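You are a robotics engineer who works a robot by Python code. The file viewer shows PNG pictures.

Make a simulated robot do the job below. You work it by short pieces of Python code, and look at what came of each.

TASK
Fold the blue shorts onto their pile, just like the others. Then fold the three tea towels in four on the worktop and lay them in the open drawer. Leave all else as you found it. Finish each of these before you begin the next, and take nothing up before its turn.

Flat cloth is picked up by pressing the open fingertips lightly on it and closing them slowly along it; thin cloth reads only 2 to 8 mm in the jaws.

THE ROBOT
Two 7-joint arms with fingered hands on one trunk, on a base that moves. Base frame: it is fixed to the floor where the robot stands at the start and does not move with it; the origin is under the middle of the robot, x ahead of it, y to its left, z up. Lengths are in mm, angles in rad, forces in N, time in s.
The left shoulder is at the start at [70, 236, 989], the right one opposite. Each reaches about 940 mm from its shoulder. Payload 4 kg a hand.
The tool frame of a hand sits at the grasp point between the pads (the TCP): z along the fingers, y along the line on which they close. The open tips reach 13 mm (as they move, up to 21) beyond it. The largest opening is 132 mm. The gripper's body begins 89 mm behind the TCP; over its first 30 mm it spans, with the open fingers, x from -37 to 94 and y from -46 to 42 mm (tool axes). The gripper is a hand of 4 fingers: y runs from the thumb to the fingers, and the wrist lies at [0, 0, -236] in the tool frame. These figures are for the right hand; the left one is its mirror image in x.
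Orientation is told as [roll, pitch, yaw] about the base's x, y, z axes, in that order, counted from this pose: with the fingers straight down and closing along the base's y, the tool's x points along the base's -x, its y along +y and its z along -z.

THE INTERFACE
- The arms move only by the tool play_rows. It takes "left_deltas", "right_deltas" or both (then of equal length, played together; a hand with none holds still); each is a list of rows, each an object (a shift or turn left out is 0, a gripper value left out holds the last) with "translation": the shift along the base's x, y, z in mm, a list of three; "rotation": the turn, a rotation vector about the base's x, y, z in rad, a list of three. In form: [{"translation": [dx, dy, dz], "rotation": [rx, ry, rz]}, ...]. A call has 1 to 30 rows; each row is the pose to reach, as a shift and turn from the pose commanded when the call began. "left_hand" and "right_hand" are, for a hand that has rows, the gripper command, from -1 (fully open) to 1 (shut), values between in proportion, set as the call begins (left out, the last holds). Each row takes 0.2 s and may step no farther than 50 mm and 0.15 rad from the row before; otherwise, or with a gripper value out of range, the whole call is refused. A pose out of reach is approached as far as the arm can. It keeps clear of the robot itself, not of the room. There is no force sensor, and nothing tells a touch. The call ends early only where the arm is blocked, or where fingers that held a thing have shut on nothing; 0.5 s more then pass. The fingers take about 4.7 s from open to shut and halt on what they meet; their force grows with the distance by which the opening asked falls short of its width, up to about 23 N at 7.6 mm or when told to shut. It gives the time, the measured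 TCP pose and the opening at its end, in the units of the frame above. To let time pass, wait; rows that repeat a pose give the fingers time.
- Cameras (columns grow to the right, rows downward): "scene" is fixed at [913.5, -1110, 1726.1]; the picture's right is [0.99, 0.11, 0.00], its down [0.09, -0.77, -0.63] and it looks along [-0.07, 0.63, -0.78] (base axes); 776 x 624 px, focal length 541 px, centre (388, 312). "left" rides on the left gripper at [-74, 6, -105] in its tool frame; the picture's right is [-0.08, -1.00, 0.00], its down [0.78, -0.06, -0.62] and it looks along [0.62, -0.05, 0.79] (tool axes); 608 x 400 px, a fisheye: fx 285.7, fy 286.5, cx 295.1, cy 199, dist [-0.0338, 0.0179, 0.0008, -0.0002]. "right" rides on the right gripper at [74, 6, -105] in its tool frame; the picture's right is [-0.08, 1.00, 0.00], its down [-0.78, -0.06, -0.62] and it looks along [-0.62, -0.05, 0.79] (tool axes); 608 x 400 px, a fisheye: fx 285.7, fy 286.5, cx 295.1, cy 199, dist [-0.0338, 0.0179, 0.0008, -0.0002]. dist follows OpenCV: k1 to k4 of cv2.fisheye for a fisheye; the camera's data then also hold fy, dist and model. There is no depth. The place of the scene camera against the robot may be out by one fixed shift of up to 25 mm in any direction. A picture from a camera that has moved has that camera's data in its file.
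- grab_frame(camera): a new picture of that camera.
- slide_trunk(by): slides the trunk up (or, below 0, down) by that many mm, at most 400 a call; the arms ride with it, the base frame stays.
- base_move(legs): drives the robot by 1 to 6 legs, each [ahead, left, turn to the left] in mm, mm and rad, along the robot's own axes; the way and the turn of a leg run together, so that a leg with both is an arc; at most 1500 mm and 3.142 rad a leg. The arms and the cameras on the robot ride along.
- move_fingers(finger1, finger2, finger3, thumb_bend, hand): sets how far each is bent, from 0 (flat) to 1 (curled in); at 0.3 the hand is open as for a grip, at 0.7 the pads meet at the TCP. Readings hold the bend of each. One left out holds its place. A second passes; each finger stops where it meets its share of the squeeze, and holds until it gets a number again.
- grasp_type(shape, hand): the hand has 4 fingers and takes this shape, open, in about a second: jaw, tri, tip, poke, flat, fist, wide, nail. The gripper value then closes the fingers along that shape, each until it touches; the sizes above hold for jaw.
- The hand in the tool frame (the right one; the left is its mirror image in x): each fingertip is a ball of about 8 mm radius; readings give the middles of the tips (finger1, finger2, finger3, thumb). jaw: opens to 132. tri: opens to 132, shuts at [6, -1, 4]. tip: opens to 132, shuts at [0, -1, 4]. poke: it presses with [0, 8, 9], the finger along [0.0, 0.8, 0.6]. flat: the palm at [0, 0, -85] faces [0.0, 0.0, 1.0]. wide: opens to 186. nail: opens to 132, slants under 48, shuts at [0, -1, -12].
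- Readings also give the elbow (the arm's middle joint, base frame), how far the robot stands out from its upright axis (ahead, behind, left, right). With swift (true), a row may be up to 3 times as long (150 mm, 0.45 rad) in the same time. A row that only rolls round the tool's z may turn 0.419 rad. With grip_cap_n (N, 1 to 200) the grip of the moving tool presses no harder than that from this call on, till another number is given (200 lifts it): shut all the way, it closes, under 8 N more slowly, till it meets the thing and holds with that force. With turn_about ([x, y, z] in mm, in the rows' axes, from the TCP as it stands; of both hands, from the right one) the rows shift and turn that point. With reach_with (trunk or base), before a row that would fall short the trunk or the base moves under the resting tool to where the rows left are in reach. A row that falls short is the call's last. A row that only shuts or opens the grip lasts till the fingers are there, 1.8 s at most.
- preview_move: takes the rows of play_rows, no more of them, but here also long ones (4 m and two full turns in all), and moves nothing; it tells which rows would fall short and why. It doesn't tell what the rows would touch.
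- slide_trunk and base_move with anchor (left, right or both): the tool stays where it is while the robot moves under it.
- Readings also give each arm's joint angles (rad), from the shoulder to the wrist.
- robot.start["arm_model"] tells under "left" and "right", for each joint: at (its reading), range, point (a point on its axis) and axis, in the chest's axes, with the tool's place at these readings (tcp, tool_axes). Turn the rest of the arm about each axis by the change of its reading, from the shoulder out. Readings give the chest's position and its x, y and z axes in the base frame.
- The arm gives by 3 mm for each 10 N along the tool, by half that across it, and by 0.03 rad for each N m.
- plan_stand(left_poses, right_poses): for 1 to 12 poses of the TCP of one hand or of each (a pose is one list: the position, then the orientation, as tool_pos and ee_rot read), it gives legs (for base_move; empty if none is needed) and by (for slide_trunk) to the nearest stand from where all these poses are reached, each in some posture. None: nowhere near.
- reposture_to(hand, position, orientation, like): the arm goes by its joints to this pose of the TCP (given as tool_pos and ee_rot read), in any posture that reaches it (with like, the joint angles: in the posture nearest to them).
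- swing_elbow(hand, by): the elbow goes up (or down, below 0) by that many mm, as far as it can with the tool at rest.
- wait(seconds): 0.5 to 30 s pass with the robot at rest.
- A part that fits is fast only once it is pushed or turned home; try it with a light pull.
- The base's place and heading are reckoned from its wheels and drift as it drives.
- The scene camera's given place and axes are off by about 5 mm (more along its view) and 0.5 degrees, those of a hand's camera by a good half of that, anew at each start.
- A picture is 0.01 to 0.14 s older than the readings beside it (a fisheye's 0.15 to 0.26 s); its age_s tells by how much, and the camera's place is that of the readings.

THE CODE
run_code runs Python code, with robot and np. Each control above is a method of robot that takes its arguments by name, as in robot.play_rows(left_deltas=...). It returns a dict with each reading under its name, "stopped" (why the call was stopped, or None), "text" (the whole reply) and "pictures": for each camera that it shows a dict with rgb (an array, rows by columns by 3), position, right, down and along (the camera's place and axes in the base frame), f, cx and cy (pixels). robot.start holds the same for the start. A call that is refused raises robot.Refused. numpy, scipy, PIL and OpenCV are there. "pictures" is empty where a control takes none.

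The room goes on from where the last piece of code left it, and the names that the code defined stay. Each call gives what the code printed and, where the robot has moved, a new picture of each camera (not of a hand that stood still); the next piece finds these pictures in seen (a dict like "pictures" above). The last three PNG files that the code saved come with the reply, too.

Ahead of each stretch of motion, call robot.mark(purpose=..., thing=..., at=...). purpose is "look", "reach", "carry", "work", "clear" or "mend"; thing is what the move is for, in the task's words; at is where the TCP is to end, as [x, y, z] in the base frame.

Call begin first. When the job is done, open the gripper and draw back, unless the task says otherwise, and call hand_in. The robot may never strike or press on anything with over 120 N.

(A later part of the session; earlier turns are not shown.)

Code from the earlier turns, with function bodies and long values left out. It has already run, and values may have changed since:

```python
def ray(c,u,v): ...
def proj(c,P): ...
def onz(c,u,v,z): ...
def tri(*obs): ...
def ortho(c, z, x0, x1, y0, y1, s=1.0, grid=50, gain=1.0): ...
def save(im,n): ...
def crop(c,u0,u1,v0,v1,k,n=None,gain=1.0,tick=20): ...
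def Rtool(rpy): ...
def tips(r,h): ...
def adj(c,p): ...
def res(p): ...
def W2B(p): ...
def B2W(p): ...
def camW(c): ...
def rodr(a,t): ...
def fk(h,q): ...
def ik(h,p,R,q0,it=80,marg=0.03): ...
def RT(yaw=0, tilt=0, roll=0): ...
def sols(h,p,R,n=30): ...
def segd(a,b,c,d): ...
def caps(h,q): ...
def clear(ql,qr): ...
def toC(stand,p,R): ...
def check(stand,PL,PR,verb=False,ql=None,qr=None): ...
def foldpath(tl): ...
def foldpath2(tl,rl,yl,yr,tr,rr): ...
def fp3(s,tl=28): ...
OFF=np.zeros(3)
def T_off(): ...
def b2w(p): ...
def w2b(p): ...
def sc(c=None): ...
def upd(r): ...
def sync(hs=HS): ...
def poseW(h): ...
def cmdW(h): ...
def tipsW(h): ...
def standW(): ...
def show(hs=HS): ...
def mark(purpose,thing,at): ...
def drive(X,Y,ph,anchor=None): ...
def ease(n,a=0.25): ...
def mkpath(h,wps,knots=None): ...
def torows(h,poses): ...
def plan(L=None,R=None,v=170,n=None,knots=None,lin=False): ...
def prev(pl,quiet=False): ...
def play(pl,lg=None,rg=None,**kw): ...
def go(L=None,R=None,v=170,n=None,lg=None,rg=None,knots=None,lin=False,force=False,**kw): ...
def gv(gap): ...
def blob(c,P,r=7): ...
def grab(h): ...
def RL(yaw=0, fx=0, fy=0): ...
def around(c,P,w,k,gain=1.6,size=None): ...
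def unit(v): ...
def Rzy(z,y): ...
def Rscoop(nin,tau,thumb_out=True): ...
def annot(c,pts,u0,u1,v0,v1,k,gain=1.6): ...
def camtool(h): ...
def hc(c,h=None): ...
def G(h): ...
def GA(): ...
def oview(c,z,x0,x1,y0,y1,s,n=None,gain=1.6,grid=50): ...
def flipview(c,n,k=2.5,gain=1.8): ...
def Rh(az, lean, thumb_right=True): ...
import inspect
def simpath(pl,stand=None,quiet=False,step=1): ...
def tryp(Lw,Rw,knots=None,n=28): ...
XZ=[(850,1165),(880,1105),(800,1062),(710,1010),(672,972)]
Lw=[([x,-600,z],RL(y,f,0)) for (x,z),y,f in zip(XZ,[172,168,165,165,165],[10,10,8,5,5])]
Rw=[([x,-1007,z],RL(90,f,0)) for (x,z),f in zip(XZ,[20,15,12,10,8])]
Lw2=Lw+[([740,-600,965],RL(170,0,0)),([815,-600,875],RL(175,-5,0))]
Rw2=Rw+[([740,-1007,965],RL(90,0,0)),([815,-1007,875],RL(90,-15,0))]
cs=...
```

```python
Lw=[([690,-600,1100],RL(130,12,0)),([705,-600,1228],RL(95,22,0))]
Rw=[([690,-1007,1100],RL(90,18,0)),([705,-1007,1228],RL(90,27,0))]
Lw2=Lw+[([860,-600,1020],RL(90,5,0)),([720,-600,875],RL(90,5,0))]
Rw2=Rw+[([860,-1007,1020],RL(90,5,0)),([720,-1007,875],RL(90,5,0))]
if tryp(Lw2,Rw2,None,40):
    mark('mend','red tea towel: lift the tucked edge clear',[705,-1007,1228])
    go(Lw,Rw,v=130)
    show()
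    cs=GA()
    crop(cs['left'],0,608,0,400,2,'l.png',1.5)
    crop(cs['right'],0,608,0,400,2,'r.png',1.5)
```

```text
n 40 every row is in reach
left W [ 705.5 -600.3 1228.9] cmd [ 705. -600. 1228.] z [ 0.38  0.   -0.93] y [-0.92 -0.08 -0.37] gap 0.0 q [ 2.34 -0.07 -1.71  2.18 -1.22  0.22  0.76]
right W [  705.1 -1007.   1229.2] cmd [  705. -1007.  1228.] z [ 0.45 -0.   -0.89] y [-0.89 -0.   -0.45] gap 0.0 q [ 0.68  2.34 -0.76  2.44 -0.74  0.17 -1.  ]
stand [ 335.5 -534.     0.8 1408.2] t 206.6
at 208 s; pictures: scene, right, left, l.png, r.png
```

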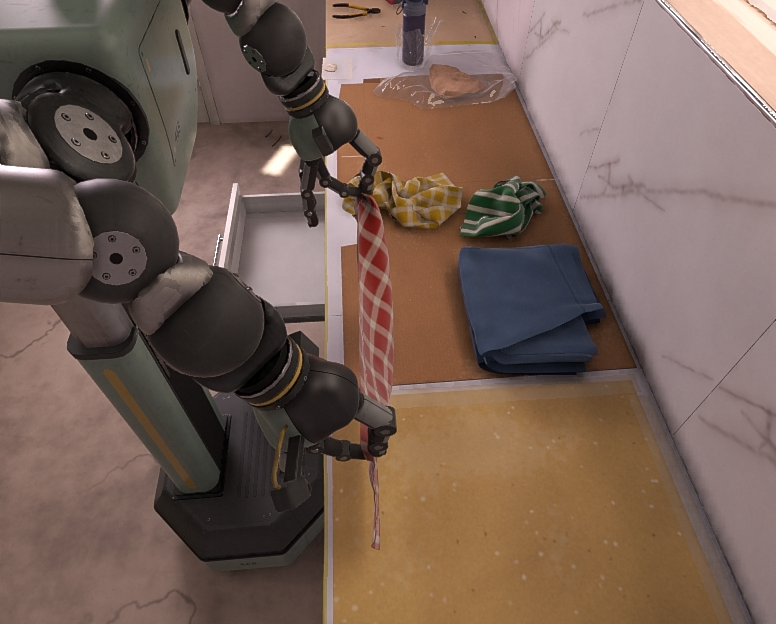

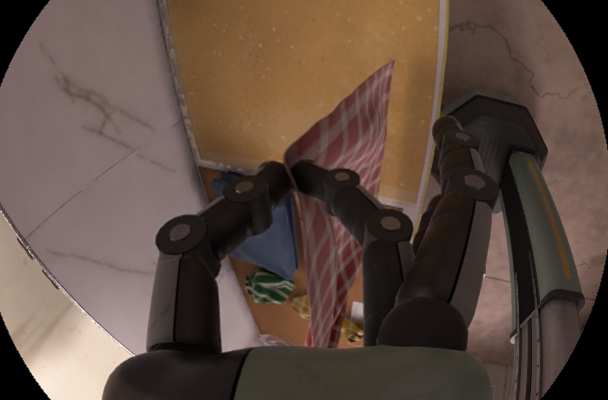

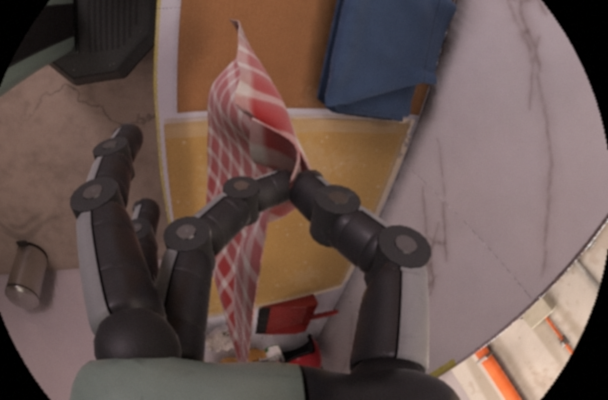

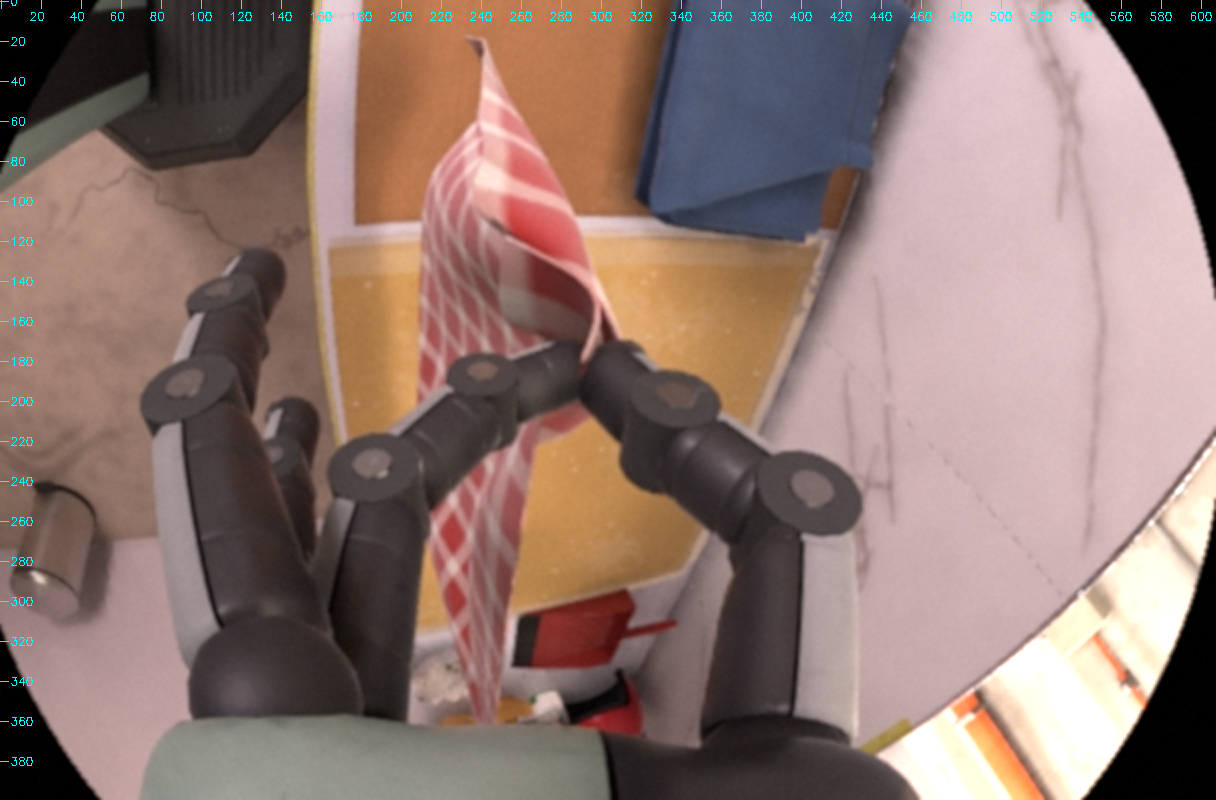

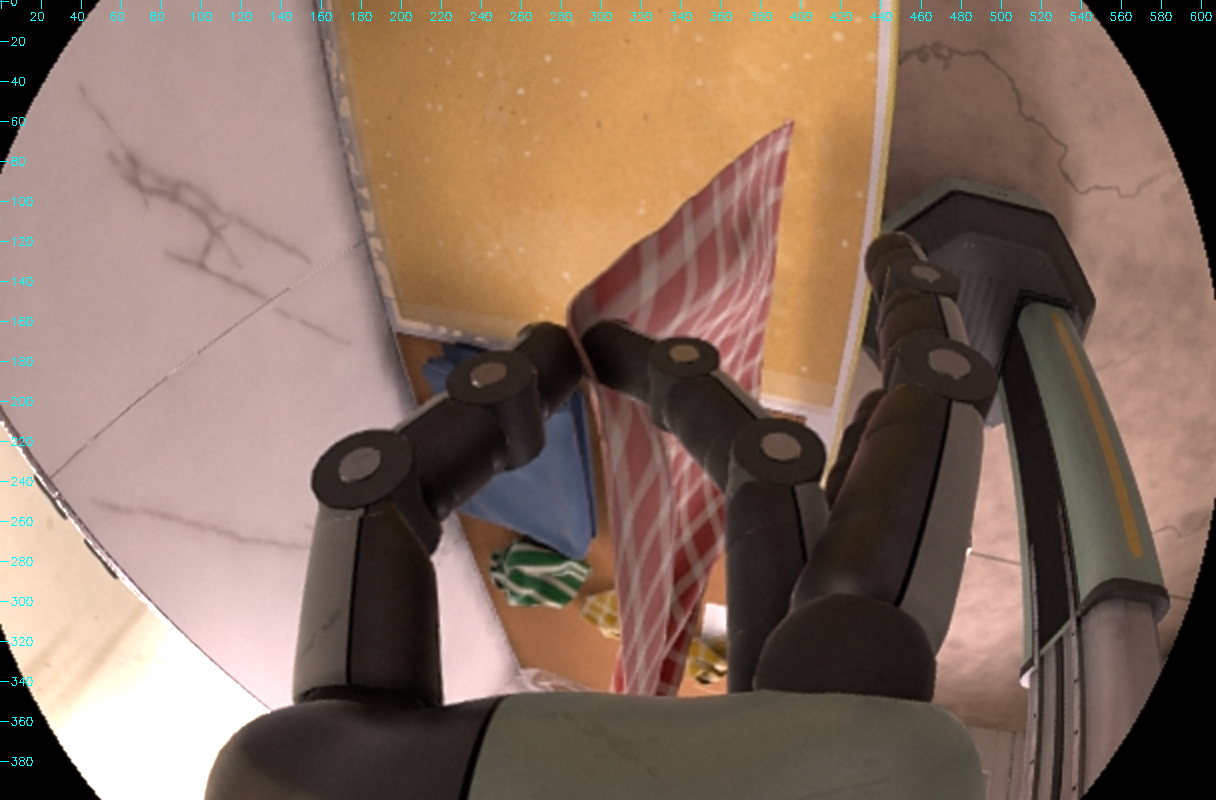

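```python
XZ=[(716,1192),(790,1122),(866,1035)]
Lw=[([x,-598,z],RL(90,f,0)) for (x,z),f in zip(XZ,[20,14,8])]
Rw=[([x,-1009,z],RL(90,f,0)) for (x,z),f in zip(XZ,[25,16,8])]
mark('work','red tea towel: lay lower half for first fold',[866,-1009,1035])
go(Lw,Rw,v=110)
show()
cs=GA()
oview(cs['scene'],856,600,1000,-1100,-480,1.5,'s.png',1.3)
crop(cs['left'],100,450,0,400,2,'l.png',1.5)
crop(cs['right'],150,500,0,400,2,'r.png',1.5)
```

```text
left W [ 866.2 -598.6 1035.9] cmd [ 866. -598. 1035.] z [ 0.15  0.   -0.99] y [-0.99  0.   -0.15] gap 0.0 q [ 1.88 -0.13 -2.19  1.52 -0.94  0.18  0.08]
right W [  865.7 -1008.7  1035.5] cmd [  866. -1009.  1035.] z [ 0.14 -0.   -0.99] y [-0.99 -0.   -0.14] gap 0.0 q [-0.88  2.15  0.31  1.71 -0.76  0.18 -0.95]
stand [ 335.5 -534.     0.8 1409.1] t 212.7
at 213 s; pictures: scene, right, left, s.png, l.png, r.png
```

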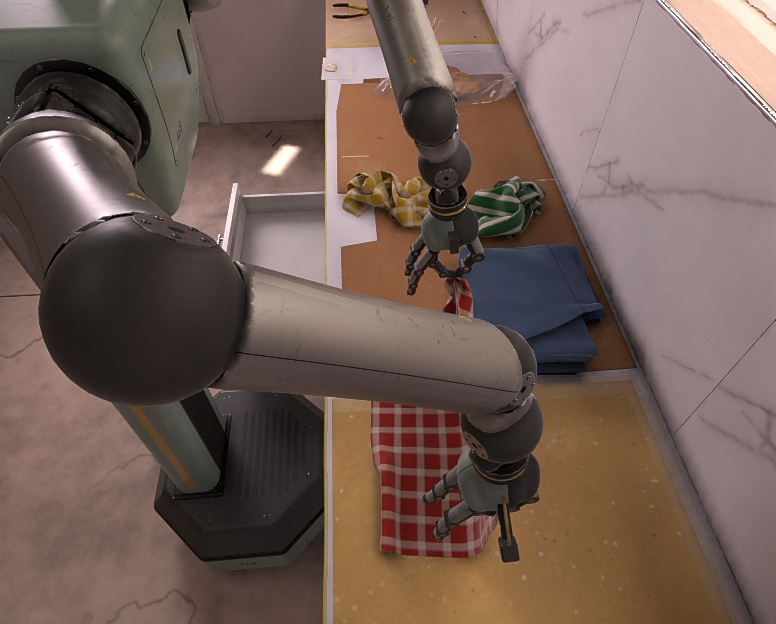

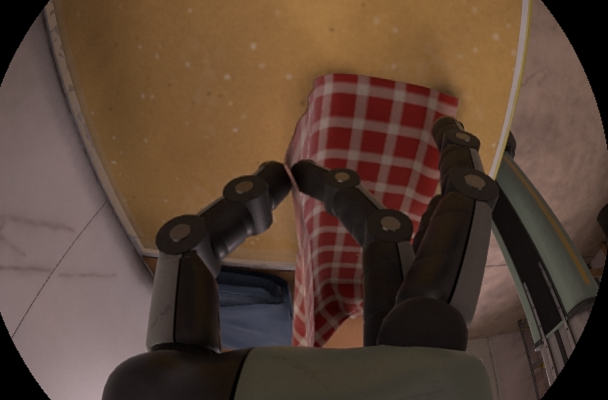

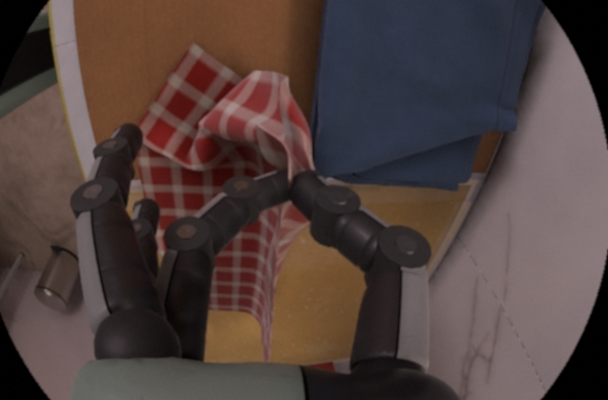

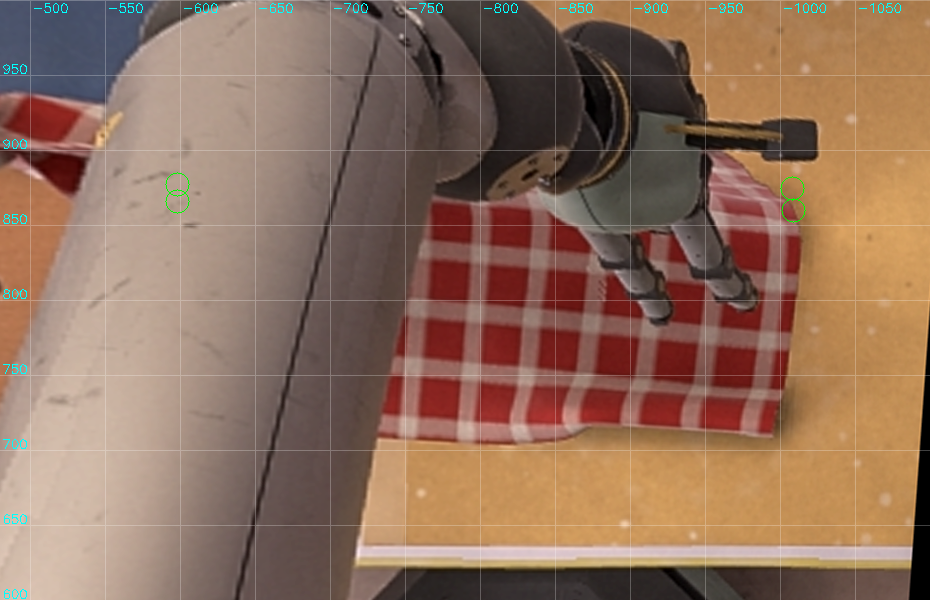

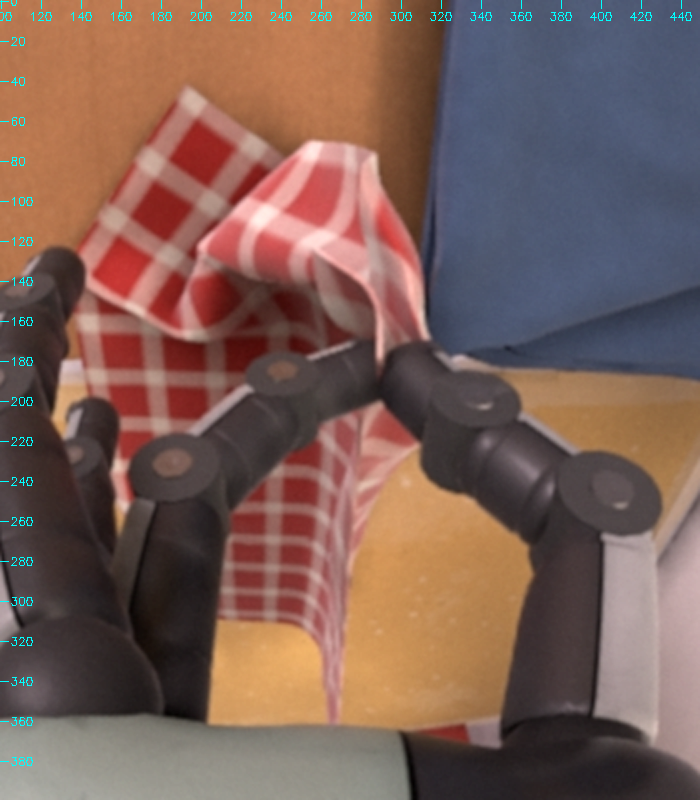

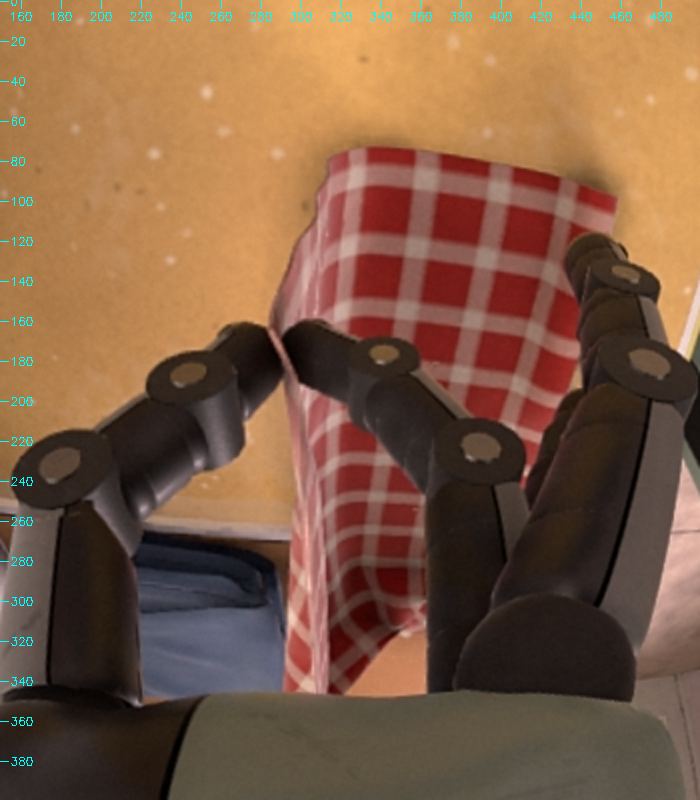

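```python
mark('mend','red tea towel: lift it and hang it before the worktop edge',[590,-1052,1245])
Lw=[([850,-596,1150],RL(90,14,0)),([800,-594,1250],RL(90,22,0))]
Rw=[([850,-1010,1150],RL(90,17,0)),([800,-1010,1250],RL(90,27,0))]
go(Lw,Rw,v=150)
drive(205,-574,0)
show()
cs=GA()
crop(cs['left'],100,450,0,400,2,'l.png',1.5)
crop(cs['right'],150,500,0,400,2,'r.png',1.5)
```

```text
left W [ 667.3 -643.6 1251.5] cmd [ 667.3 -643.6 1251.5] z [ 0.38 -0.   -0.93] y [-0.93  0.02 -0.38] gap 0.0 q [ 2.33  0.   -1.86  1.96 -1.16  0.24  0.36]
right W [  662.  -1058.2  1250.8] cmd [  662.  -1058.2  1250.8] z [ 0.46 -0.01 -0.89] y [-0.89  0.01 -0.46] gap 0.0 q [ 0.51  1.93 -0.33  2.18 -1.14  0.12 -0.99]
stand [ 206.6 -578.8    0.1 1409.5] t 217.2
at 219 s; pictures: scene, right, left, l.png, r.png
```

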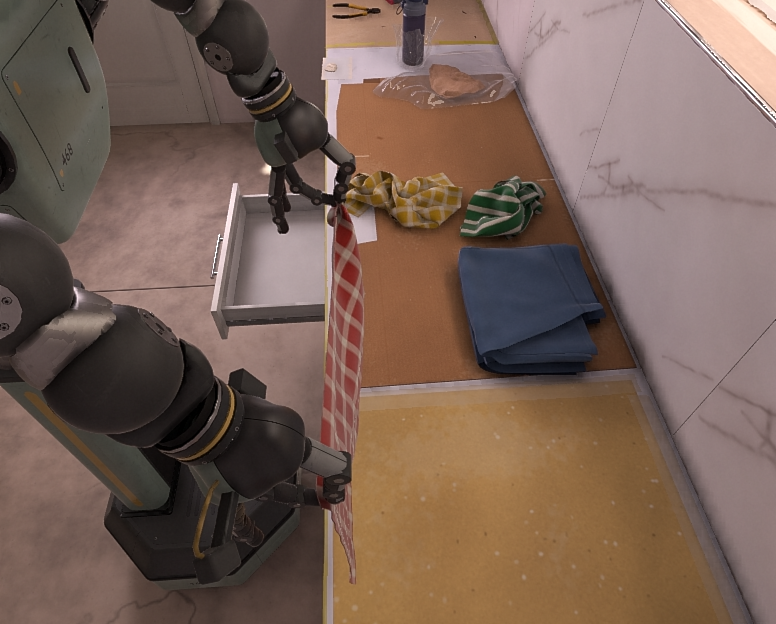

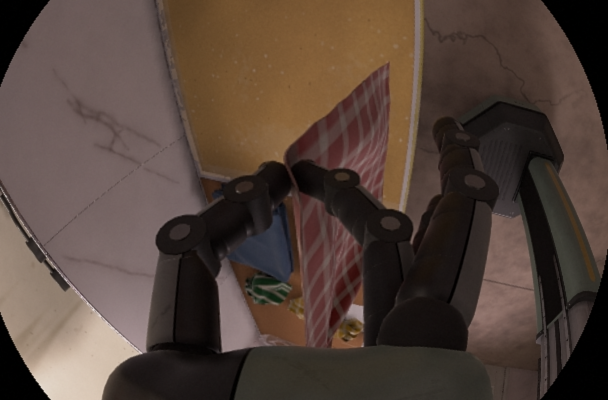

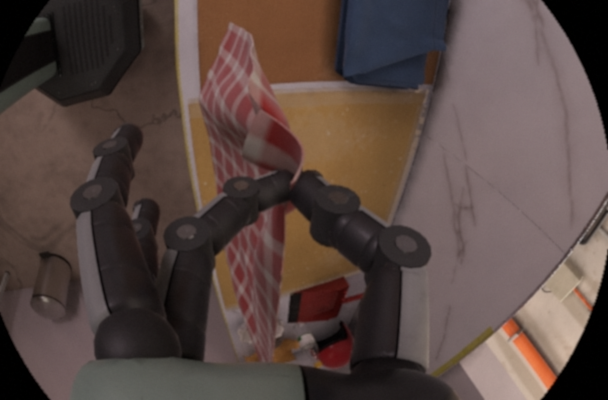

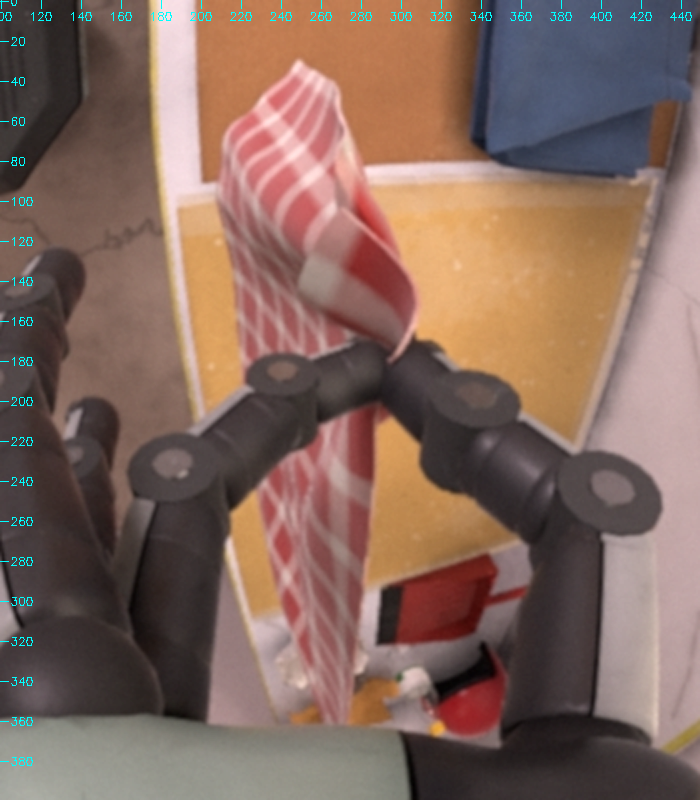

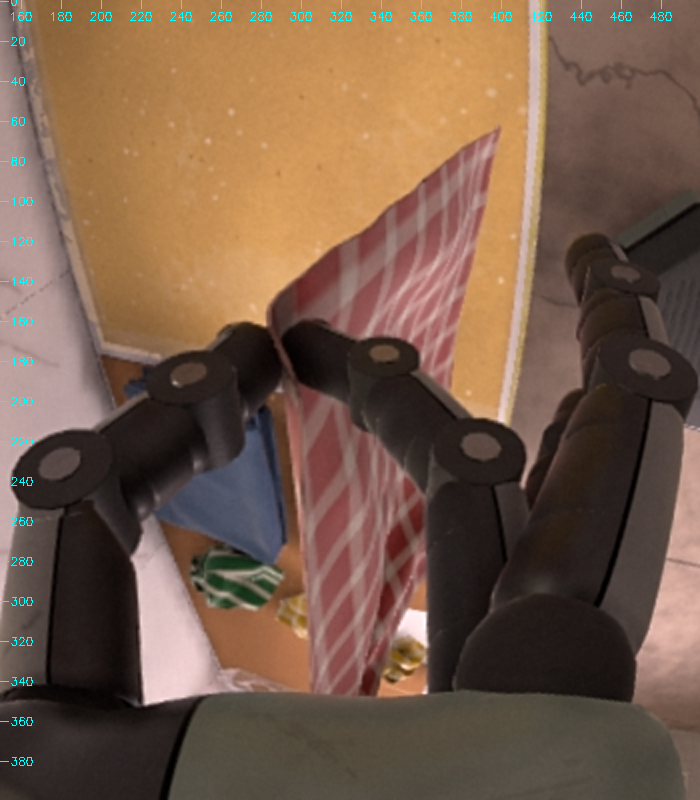

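```python
XZ=[(595,1235),(575,1160),(585,1105),(680,1075),(790,1055),(880,1028)]
Lw=[([x,-638,z],RL(90,f,0)) for (x,z),f in zip(XZ,[26,22,18,12,8,8])]
Rw=[([x,-1055,z],RL(90,f,0)) for (x,z),f in zip(XZ,[29,24,20,12,8,8])]
pl=plan(Lw,Rw,v=115)
if prev(pl):
    mark('work','red tea towel: draw lower half over the worktop edge',[880,-1055,1028])
    play(pl)
    show()
    cs=GA()
    oview(cs['scene'],856,560,1000,-1100,-480,1.5,'s.png',1.3)
    oview(cs['left'],856,560,1000,-1000,-480,1.5,'l.png',1.5)
    oview(cs['right'],856,560,1000,-1150,-700,1.5,'r.png',1.5)
```

```text
n 26 every row is in reach
left W [ 882.6 -640.2 1027.2] cmd [ 880. -638. 1028.] z [ 0.13 -0.   -0.99] y [-0.99  0.   -0.13] gap 0.0 q [ 1.61 -0.33 -2.24  0.6  -1.09  0.46 -0.5 ]
right W [  883.7 -1053.8  1028.9] cmd [  880. -1055.  1028.] z [ 0.14 -0.   -0.99] y [-0.99 -0.   -0.14] gap 0.0 q [ 1.45  0.74 -1.55  0.74 -1.31 -0.02 -1.57]
stand [ 207.  -578.7    0.1 1410.1] t 227.3
at 228 s; pictures: scene, right, left, s.png, l.png, r.png
```

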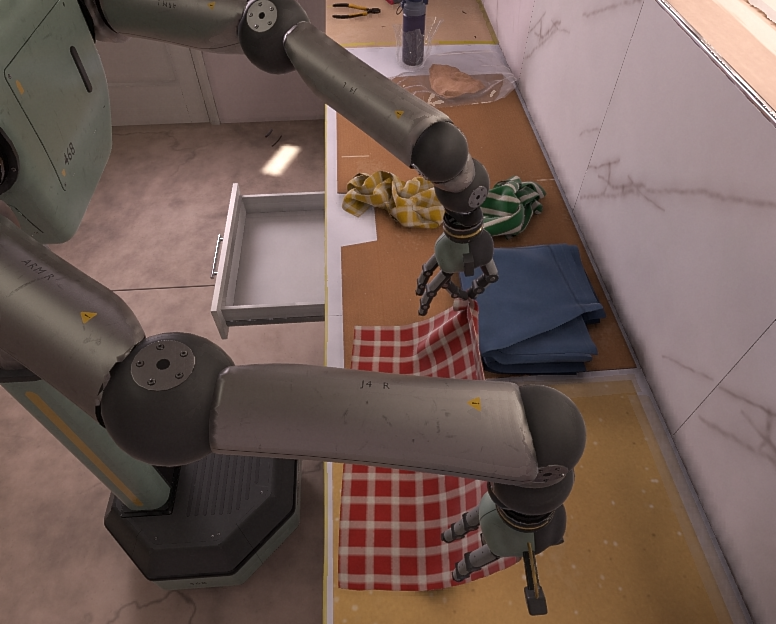

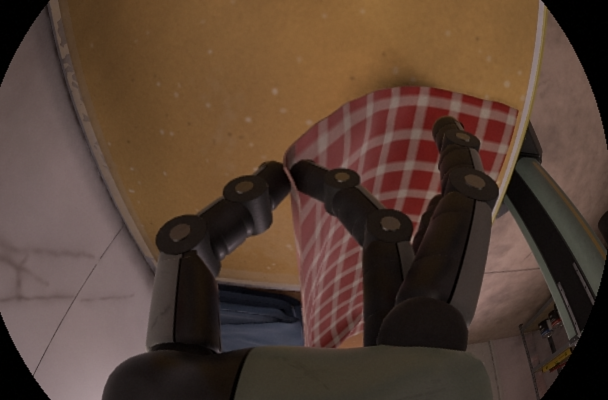

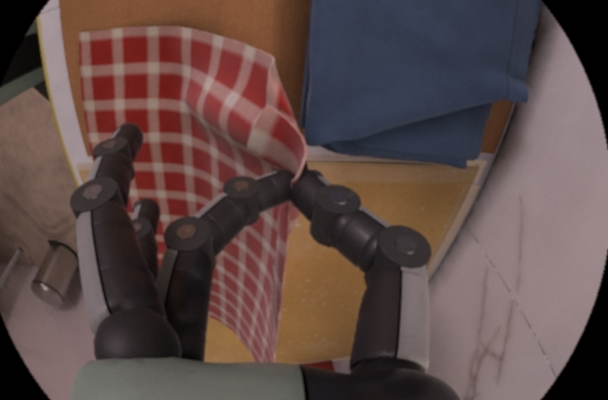

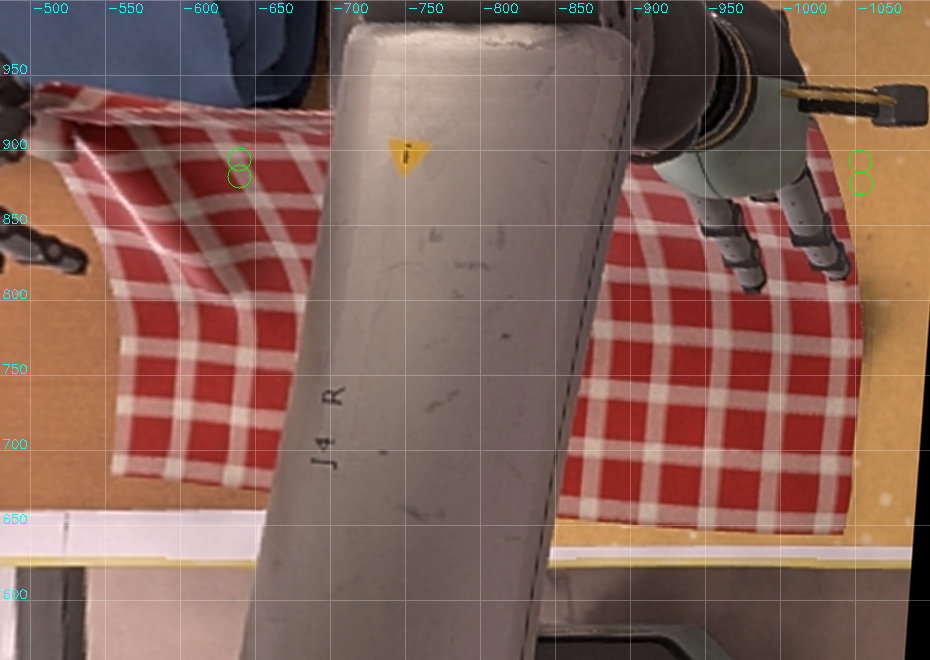

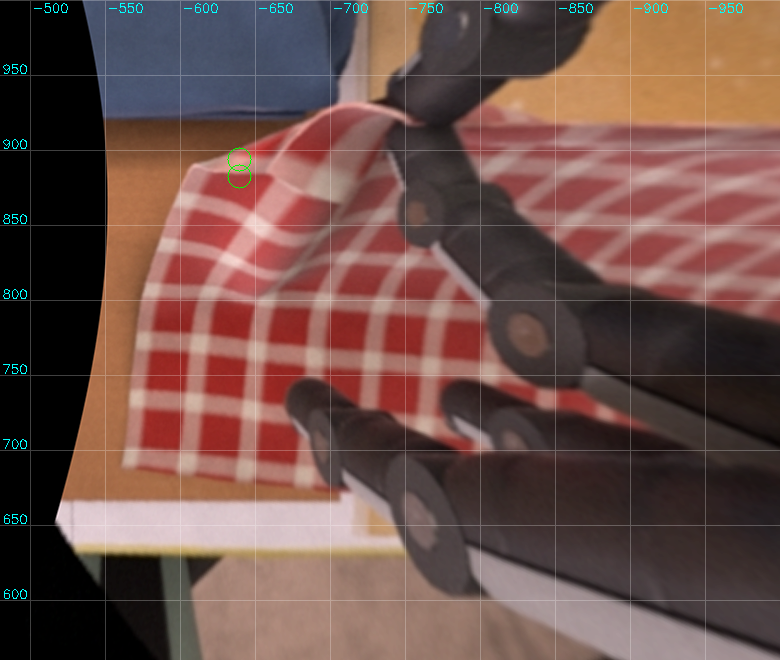

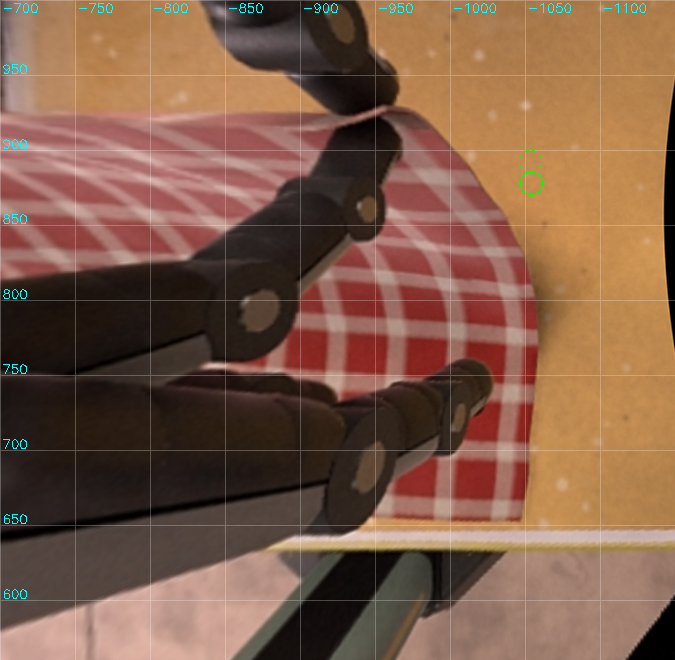

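```python
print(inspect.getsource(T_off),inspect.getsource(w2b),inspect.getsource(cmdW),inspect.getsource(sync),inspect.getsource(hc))
crop(cs['left'],170,340,10,230,5,'l.png',1.7)
crop(cs['scene'],400,510,270,390,8,'s.png',1.4)
crop(cs['right'],250,400,90,350,4,'r.png',1.8)
```

```text
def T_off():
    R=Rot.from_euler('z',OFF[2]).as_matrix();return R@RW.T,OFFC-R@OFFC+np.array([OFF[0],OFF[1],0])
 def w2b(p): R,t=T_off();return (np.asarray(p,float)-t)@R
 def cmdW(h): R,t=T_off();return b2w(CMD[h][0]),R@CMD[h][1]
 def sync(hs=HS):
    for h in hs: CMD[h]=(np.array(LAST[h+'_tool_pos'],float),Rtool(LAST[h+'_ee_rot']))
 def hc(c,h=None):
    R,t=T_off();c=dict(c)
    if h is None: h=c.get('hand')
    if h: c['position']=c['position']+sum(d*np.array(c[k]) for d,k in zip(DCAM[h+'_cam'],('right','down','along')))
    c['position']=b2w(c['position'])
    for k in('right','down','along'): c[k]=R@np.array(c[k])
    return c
at 228 s; pictures: l.png, s.png, r.png
```

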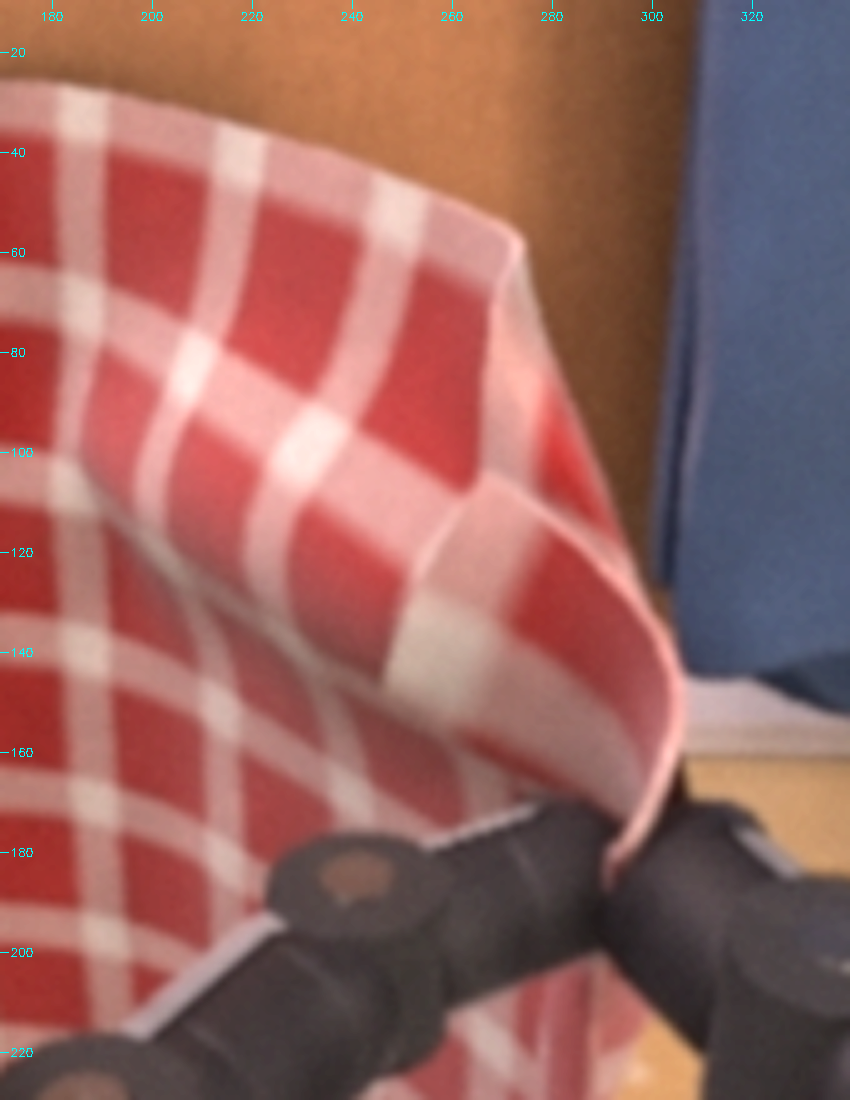

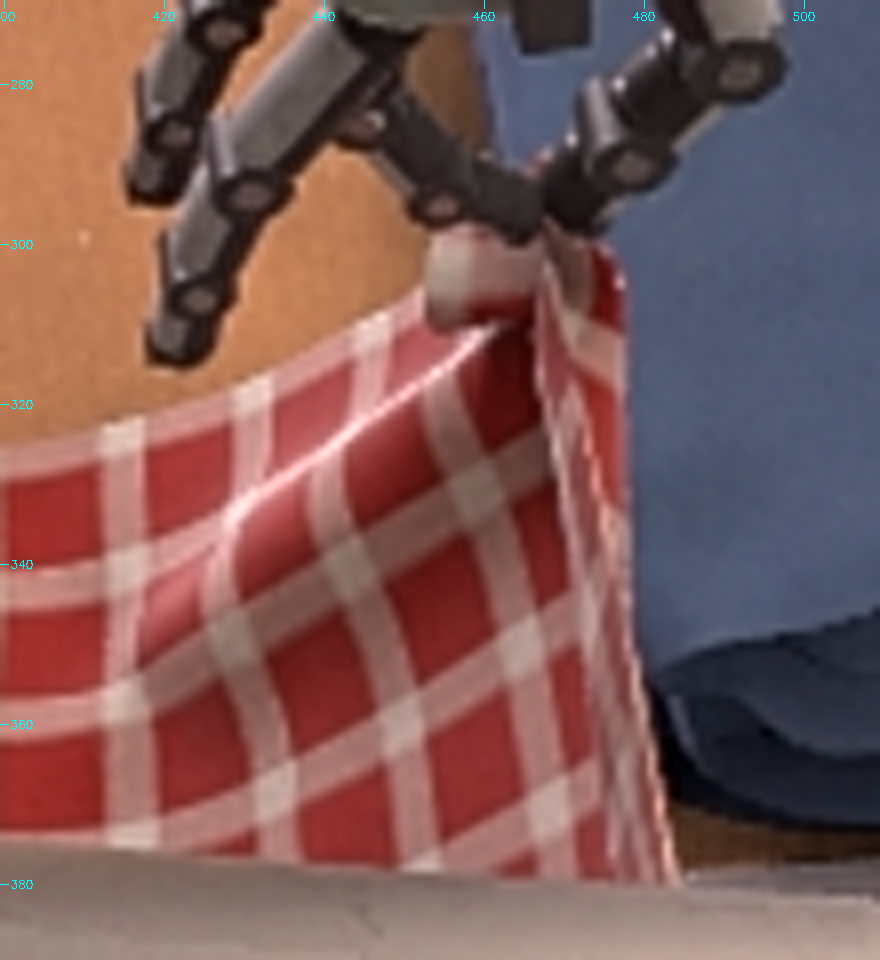

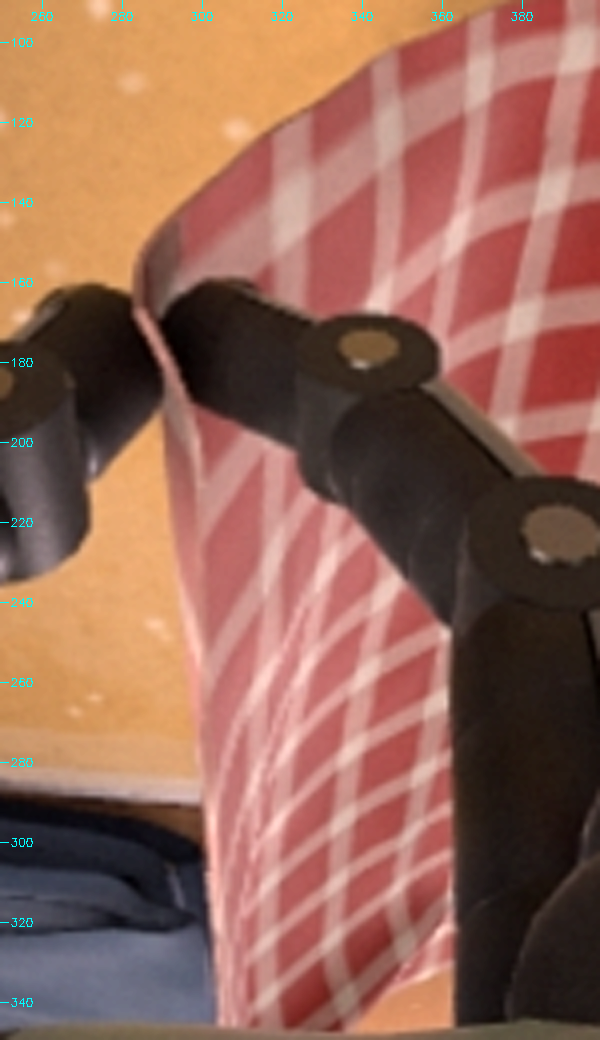

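```python
print(OFF);OFF[0]+=-9;OFF[1]+=6
Lw=[([852,-622,1012],RL(84,4,0)),([768,-612,955],RL(76,0,0)),([696,-607,878],RL(70,0,0))]
Rw=[([822,-1040,1008],RL(88,5,0)),([738,-1032,950],RL(86,5,0)),([672,-1026,878],RL(85,5,0))]
mark('work','red tea towel: first fold',[672,-1026,878])
go(Lw,Rw,v=100)
show()
cs=GA()
oview(cs['scene'],858,560,1000,-1100,-480,1.5,'s.png',1.3)
crop(cs['left'],100,500,0,300,2,'l.png',1.5)
crop(cs['right'],100,500,0,300,2,'r.png',1.5)
```

```text
[-8.  5.  0.]
left W [ 697.1 -607.5  877.7] cmd [ 696. -607.  878.] z [-0.01 -0.   -1.  ] y [-0.94  0.34  0.  ] gap 0.0 q [ 1.46 -0.08 -2.18  1.26 -0.96  0.06 -0.52]
right W [  674.9 -1024.5   877.5] cmd [  672. -1026.   878.] z [ 0.09 -0.   -1.  ] y [-0.99  0.08 -0.09] gap 0.0 q [ 1.    1.17 -1.51  1.55 -1.   -0.23 -1.18]
stand [ 198.  -572.7    0.1 1410.3] t 231.3
at 231 s; pictures: scene, right, left, s.png, l.png, r.png
```

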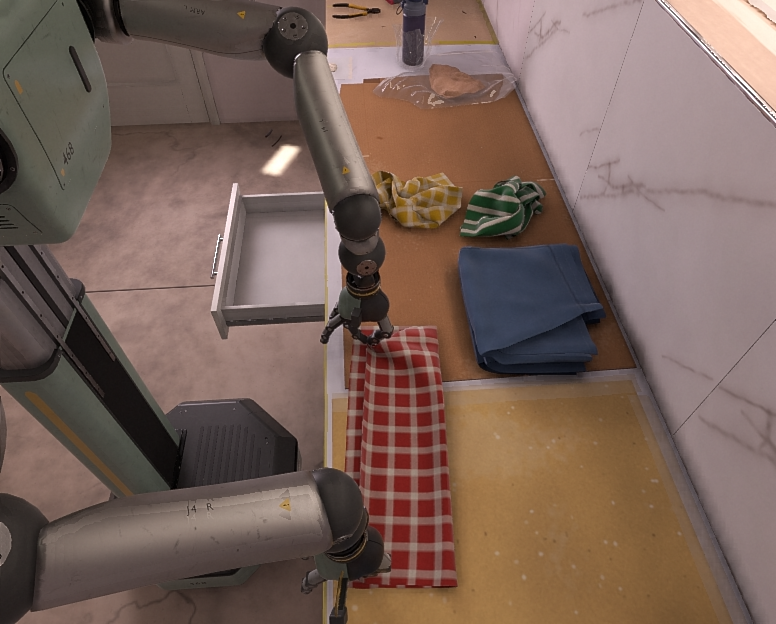

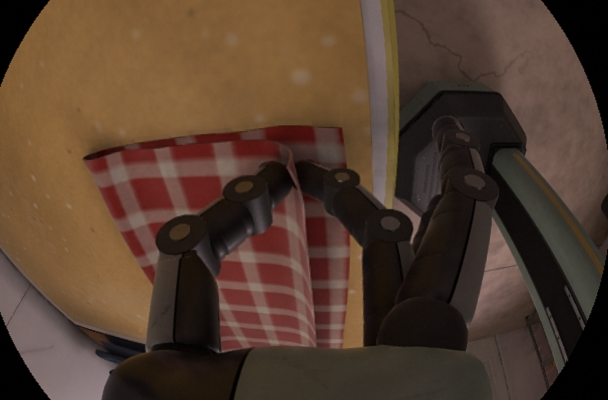

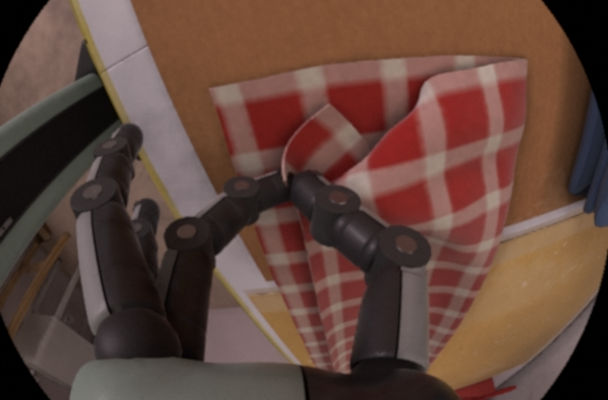

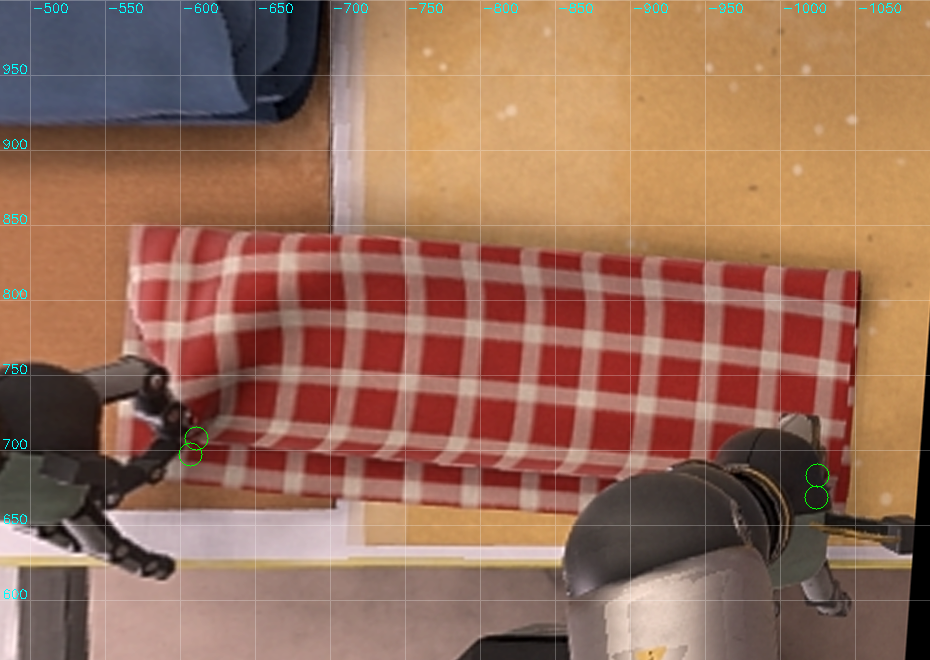

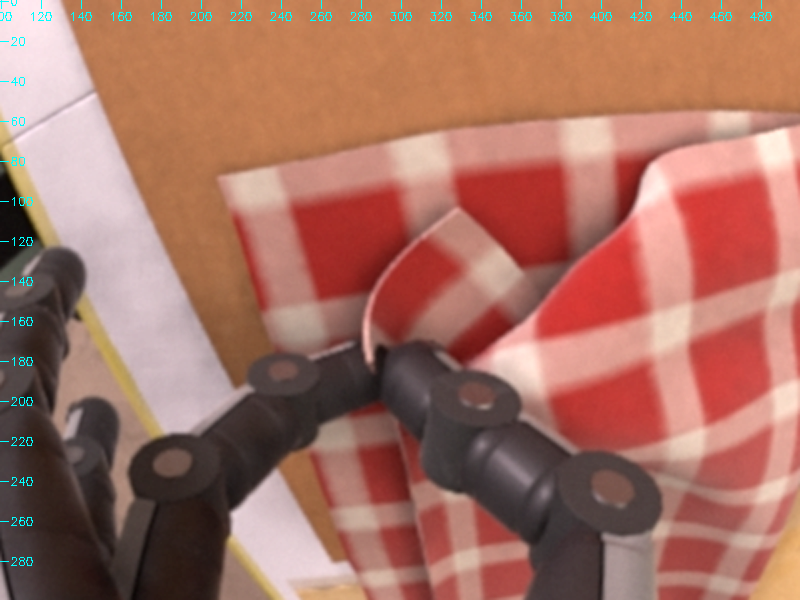

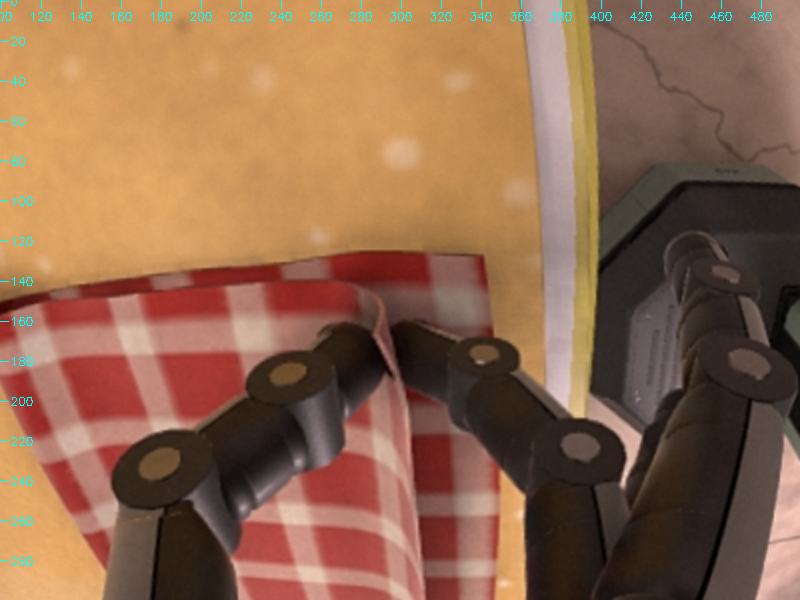

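```python
mark('clear','red tea towel',[720,-900,1010])
go([([697,-605,877],RL(88,0,0))],[([672,-1030,877],RL(85,5,0))],n=3)
go([([694,-605,881],RL(88,0,0))],[([669,-1030,881],RL(85,5,0))],n=5,lg=gv(28),rg=gv(28))
go([([684,-603,925],RL(88,0,0)),([700,-480,1060],RL(80,10,0))],[([660,-1030,925],RL(85,5,0)),([720,-900,1020],RL(30,5,0))],v=170)
show()
cs=GA()
oview(cs['scene'],860,560,1000,-1100,-480,1.5,'s.png',1.3)
oview(cs['left'],860,560,1000,-1000,-480,1.5,'l.png',1.5)
oview(cs['right'],860,560,1000,-1100,-480,1.5,'r.png',1.5)
```

```text
left W [ 702.3 -479.2 1059.8] cmd [ 700. -480. 1060.] z [ 0.17 -0.   -0.98] y [-0.97  0.17 -0.17] gap 28.4 q [ 1.83  0.41 -2.01  1.95 -1.16 -0.08 -0.24]
right W [ 721.2 -898.6 1019.7] cmd [ 720. -900. 1020.] z [ 0.08 -0.   -1.  ] y [-0.5   0.87 -0.04] gap 29.4 q [ 1.49  1.   -1.69  1.78 -1.34 -0.15  0.25]
stand [ 198.  -572.7    0.1 1407.7] t 237.6
at 238 s; pictures: scene, right, left, s.png, l.png, r.png
```

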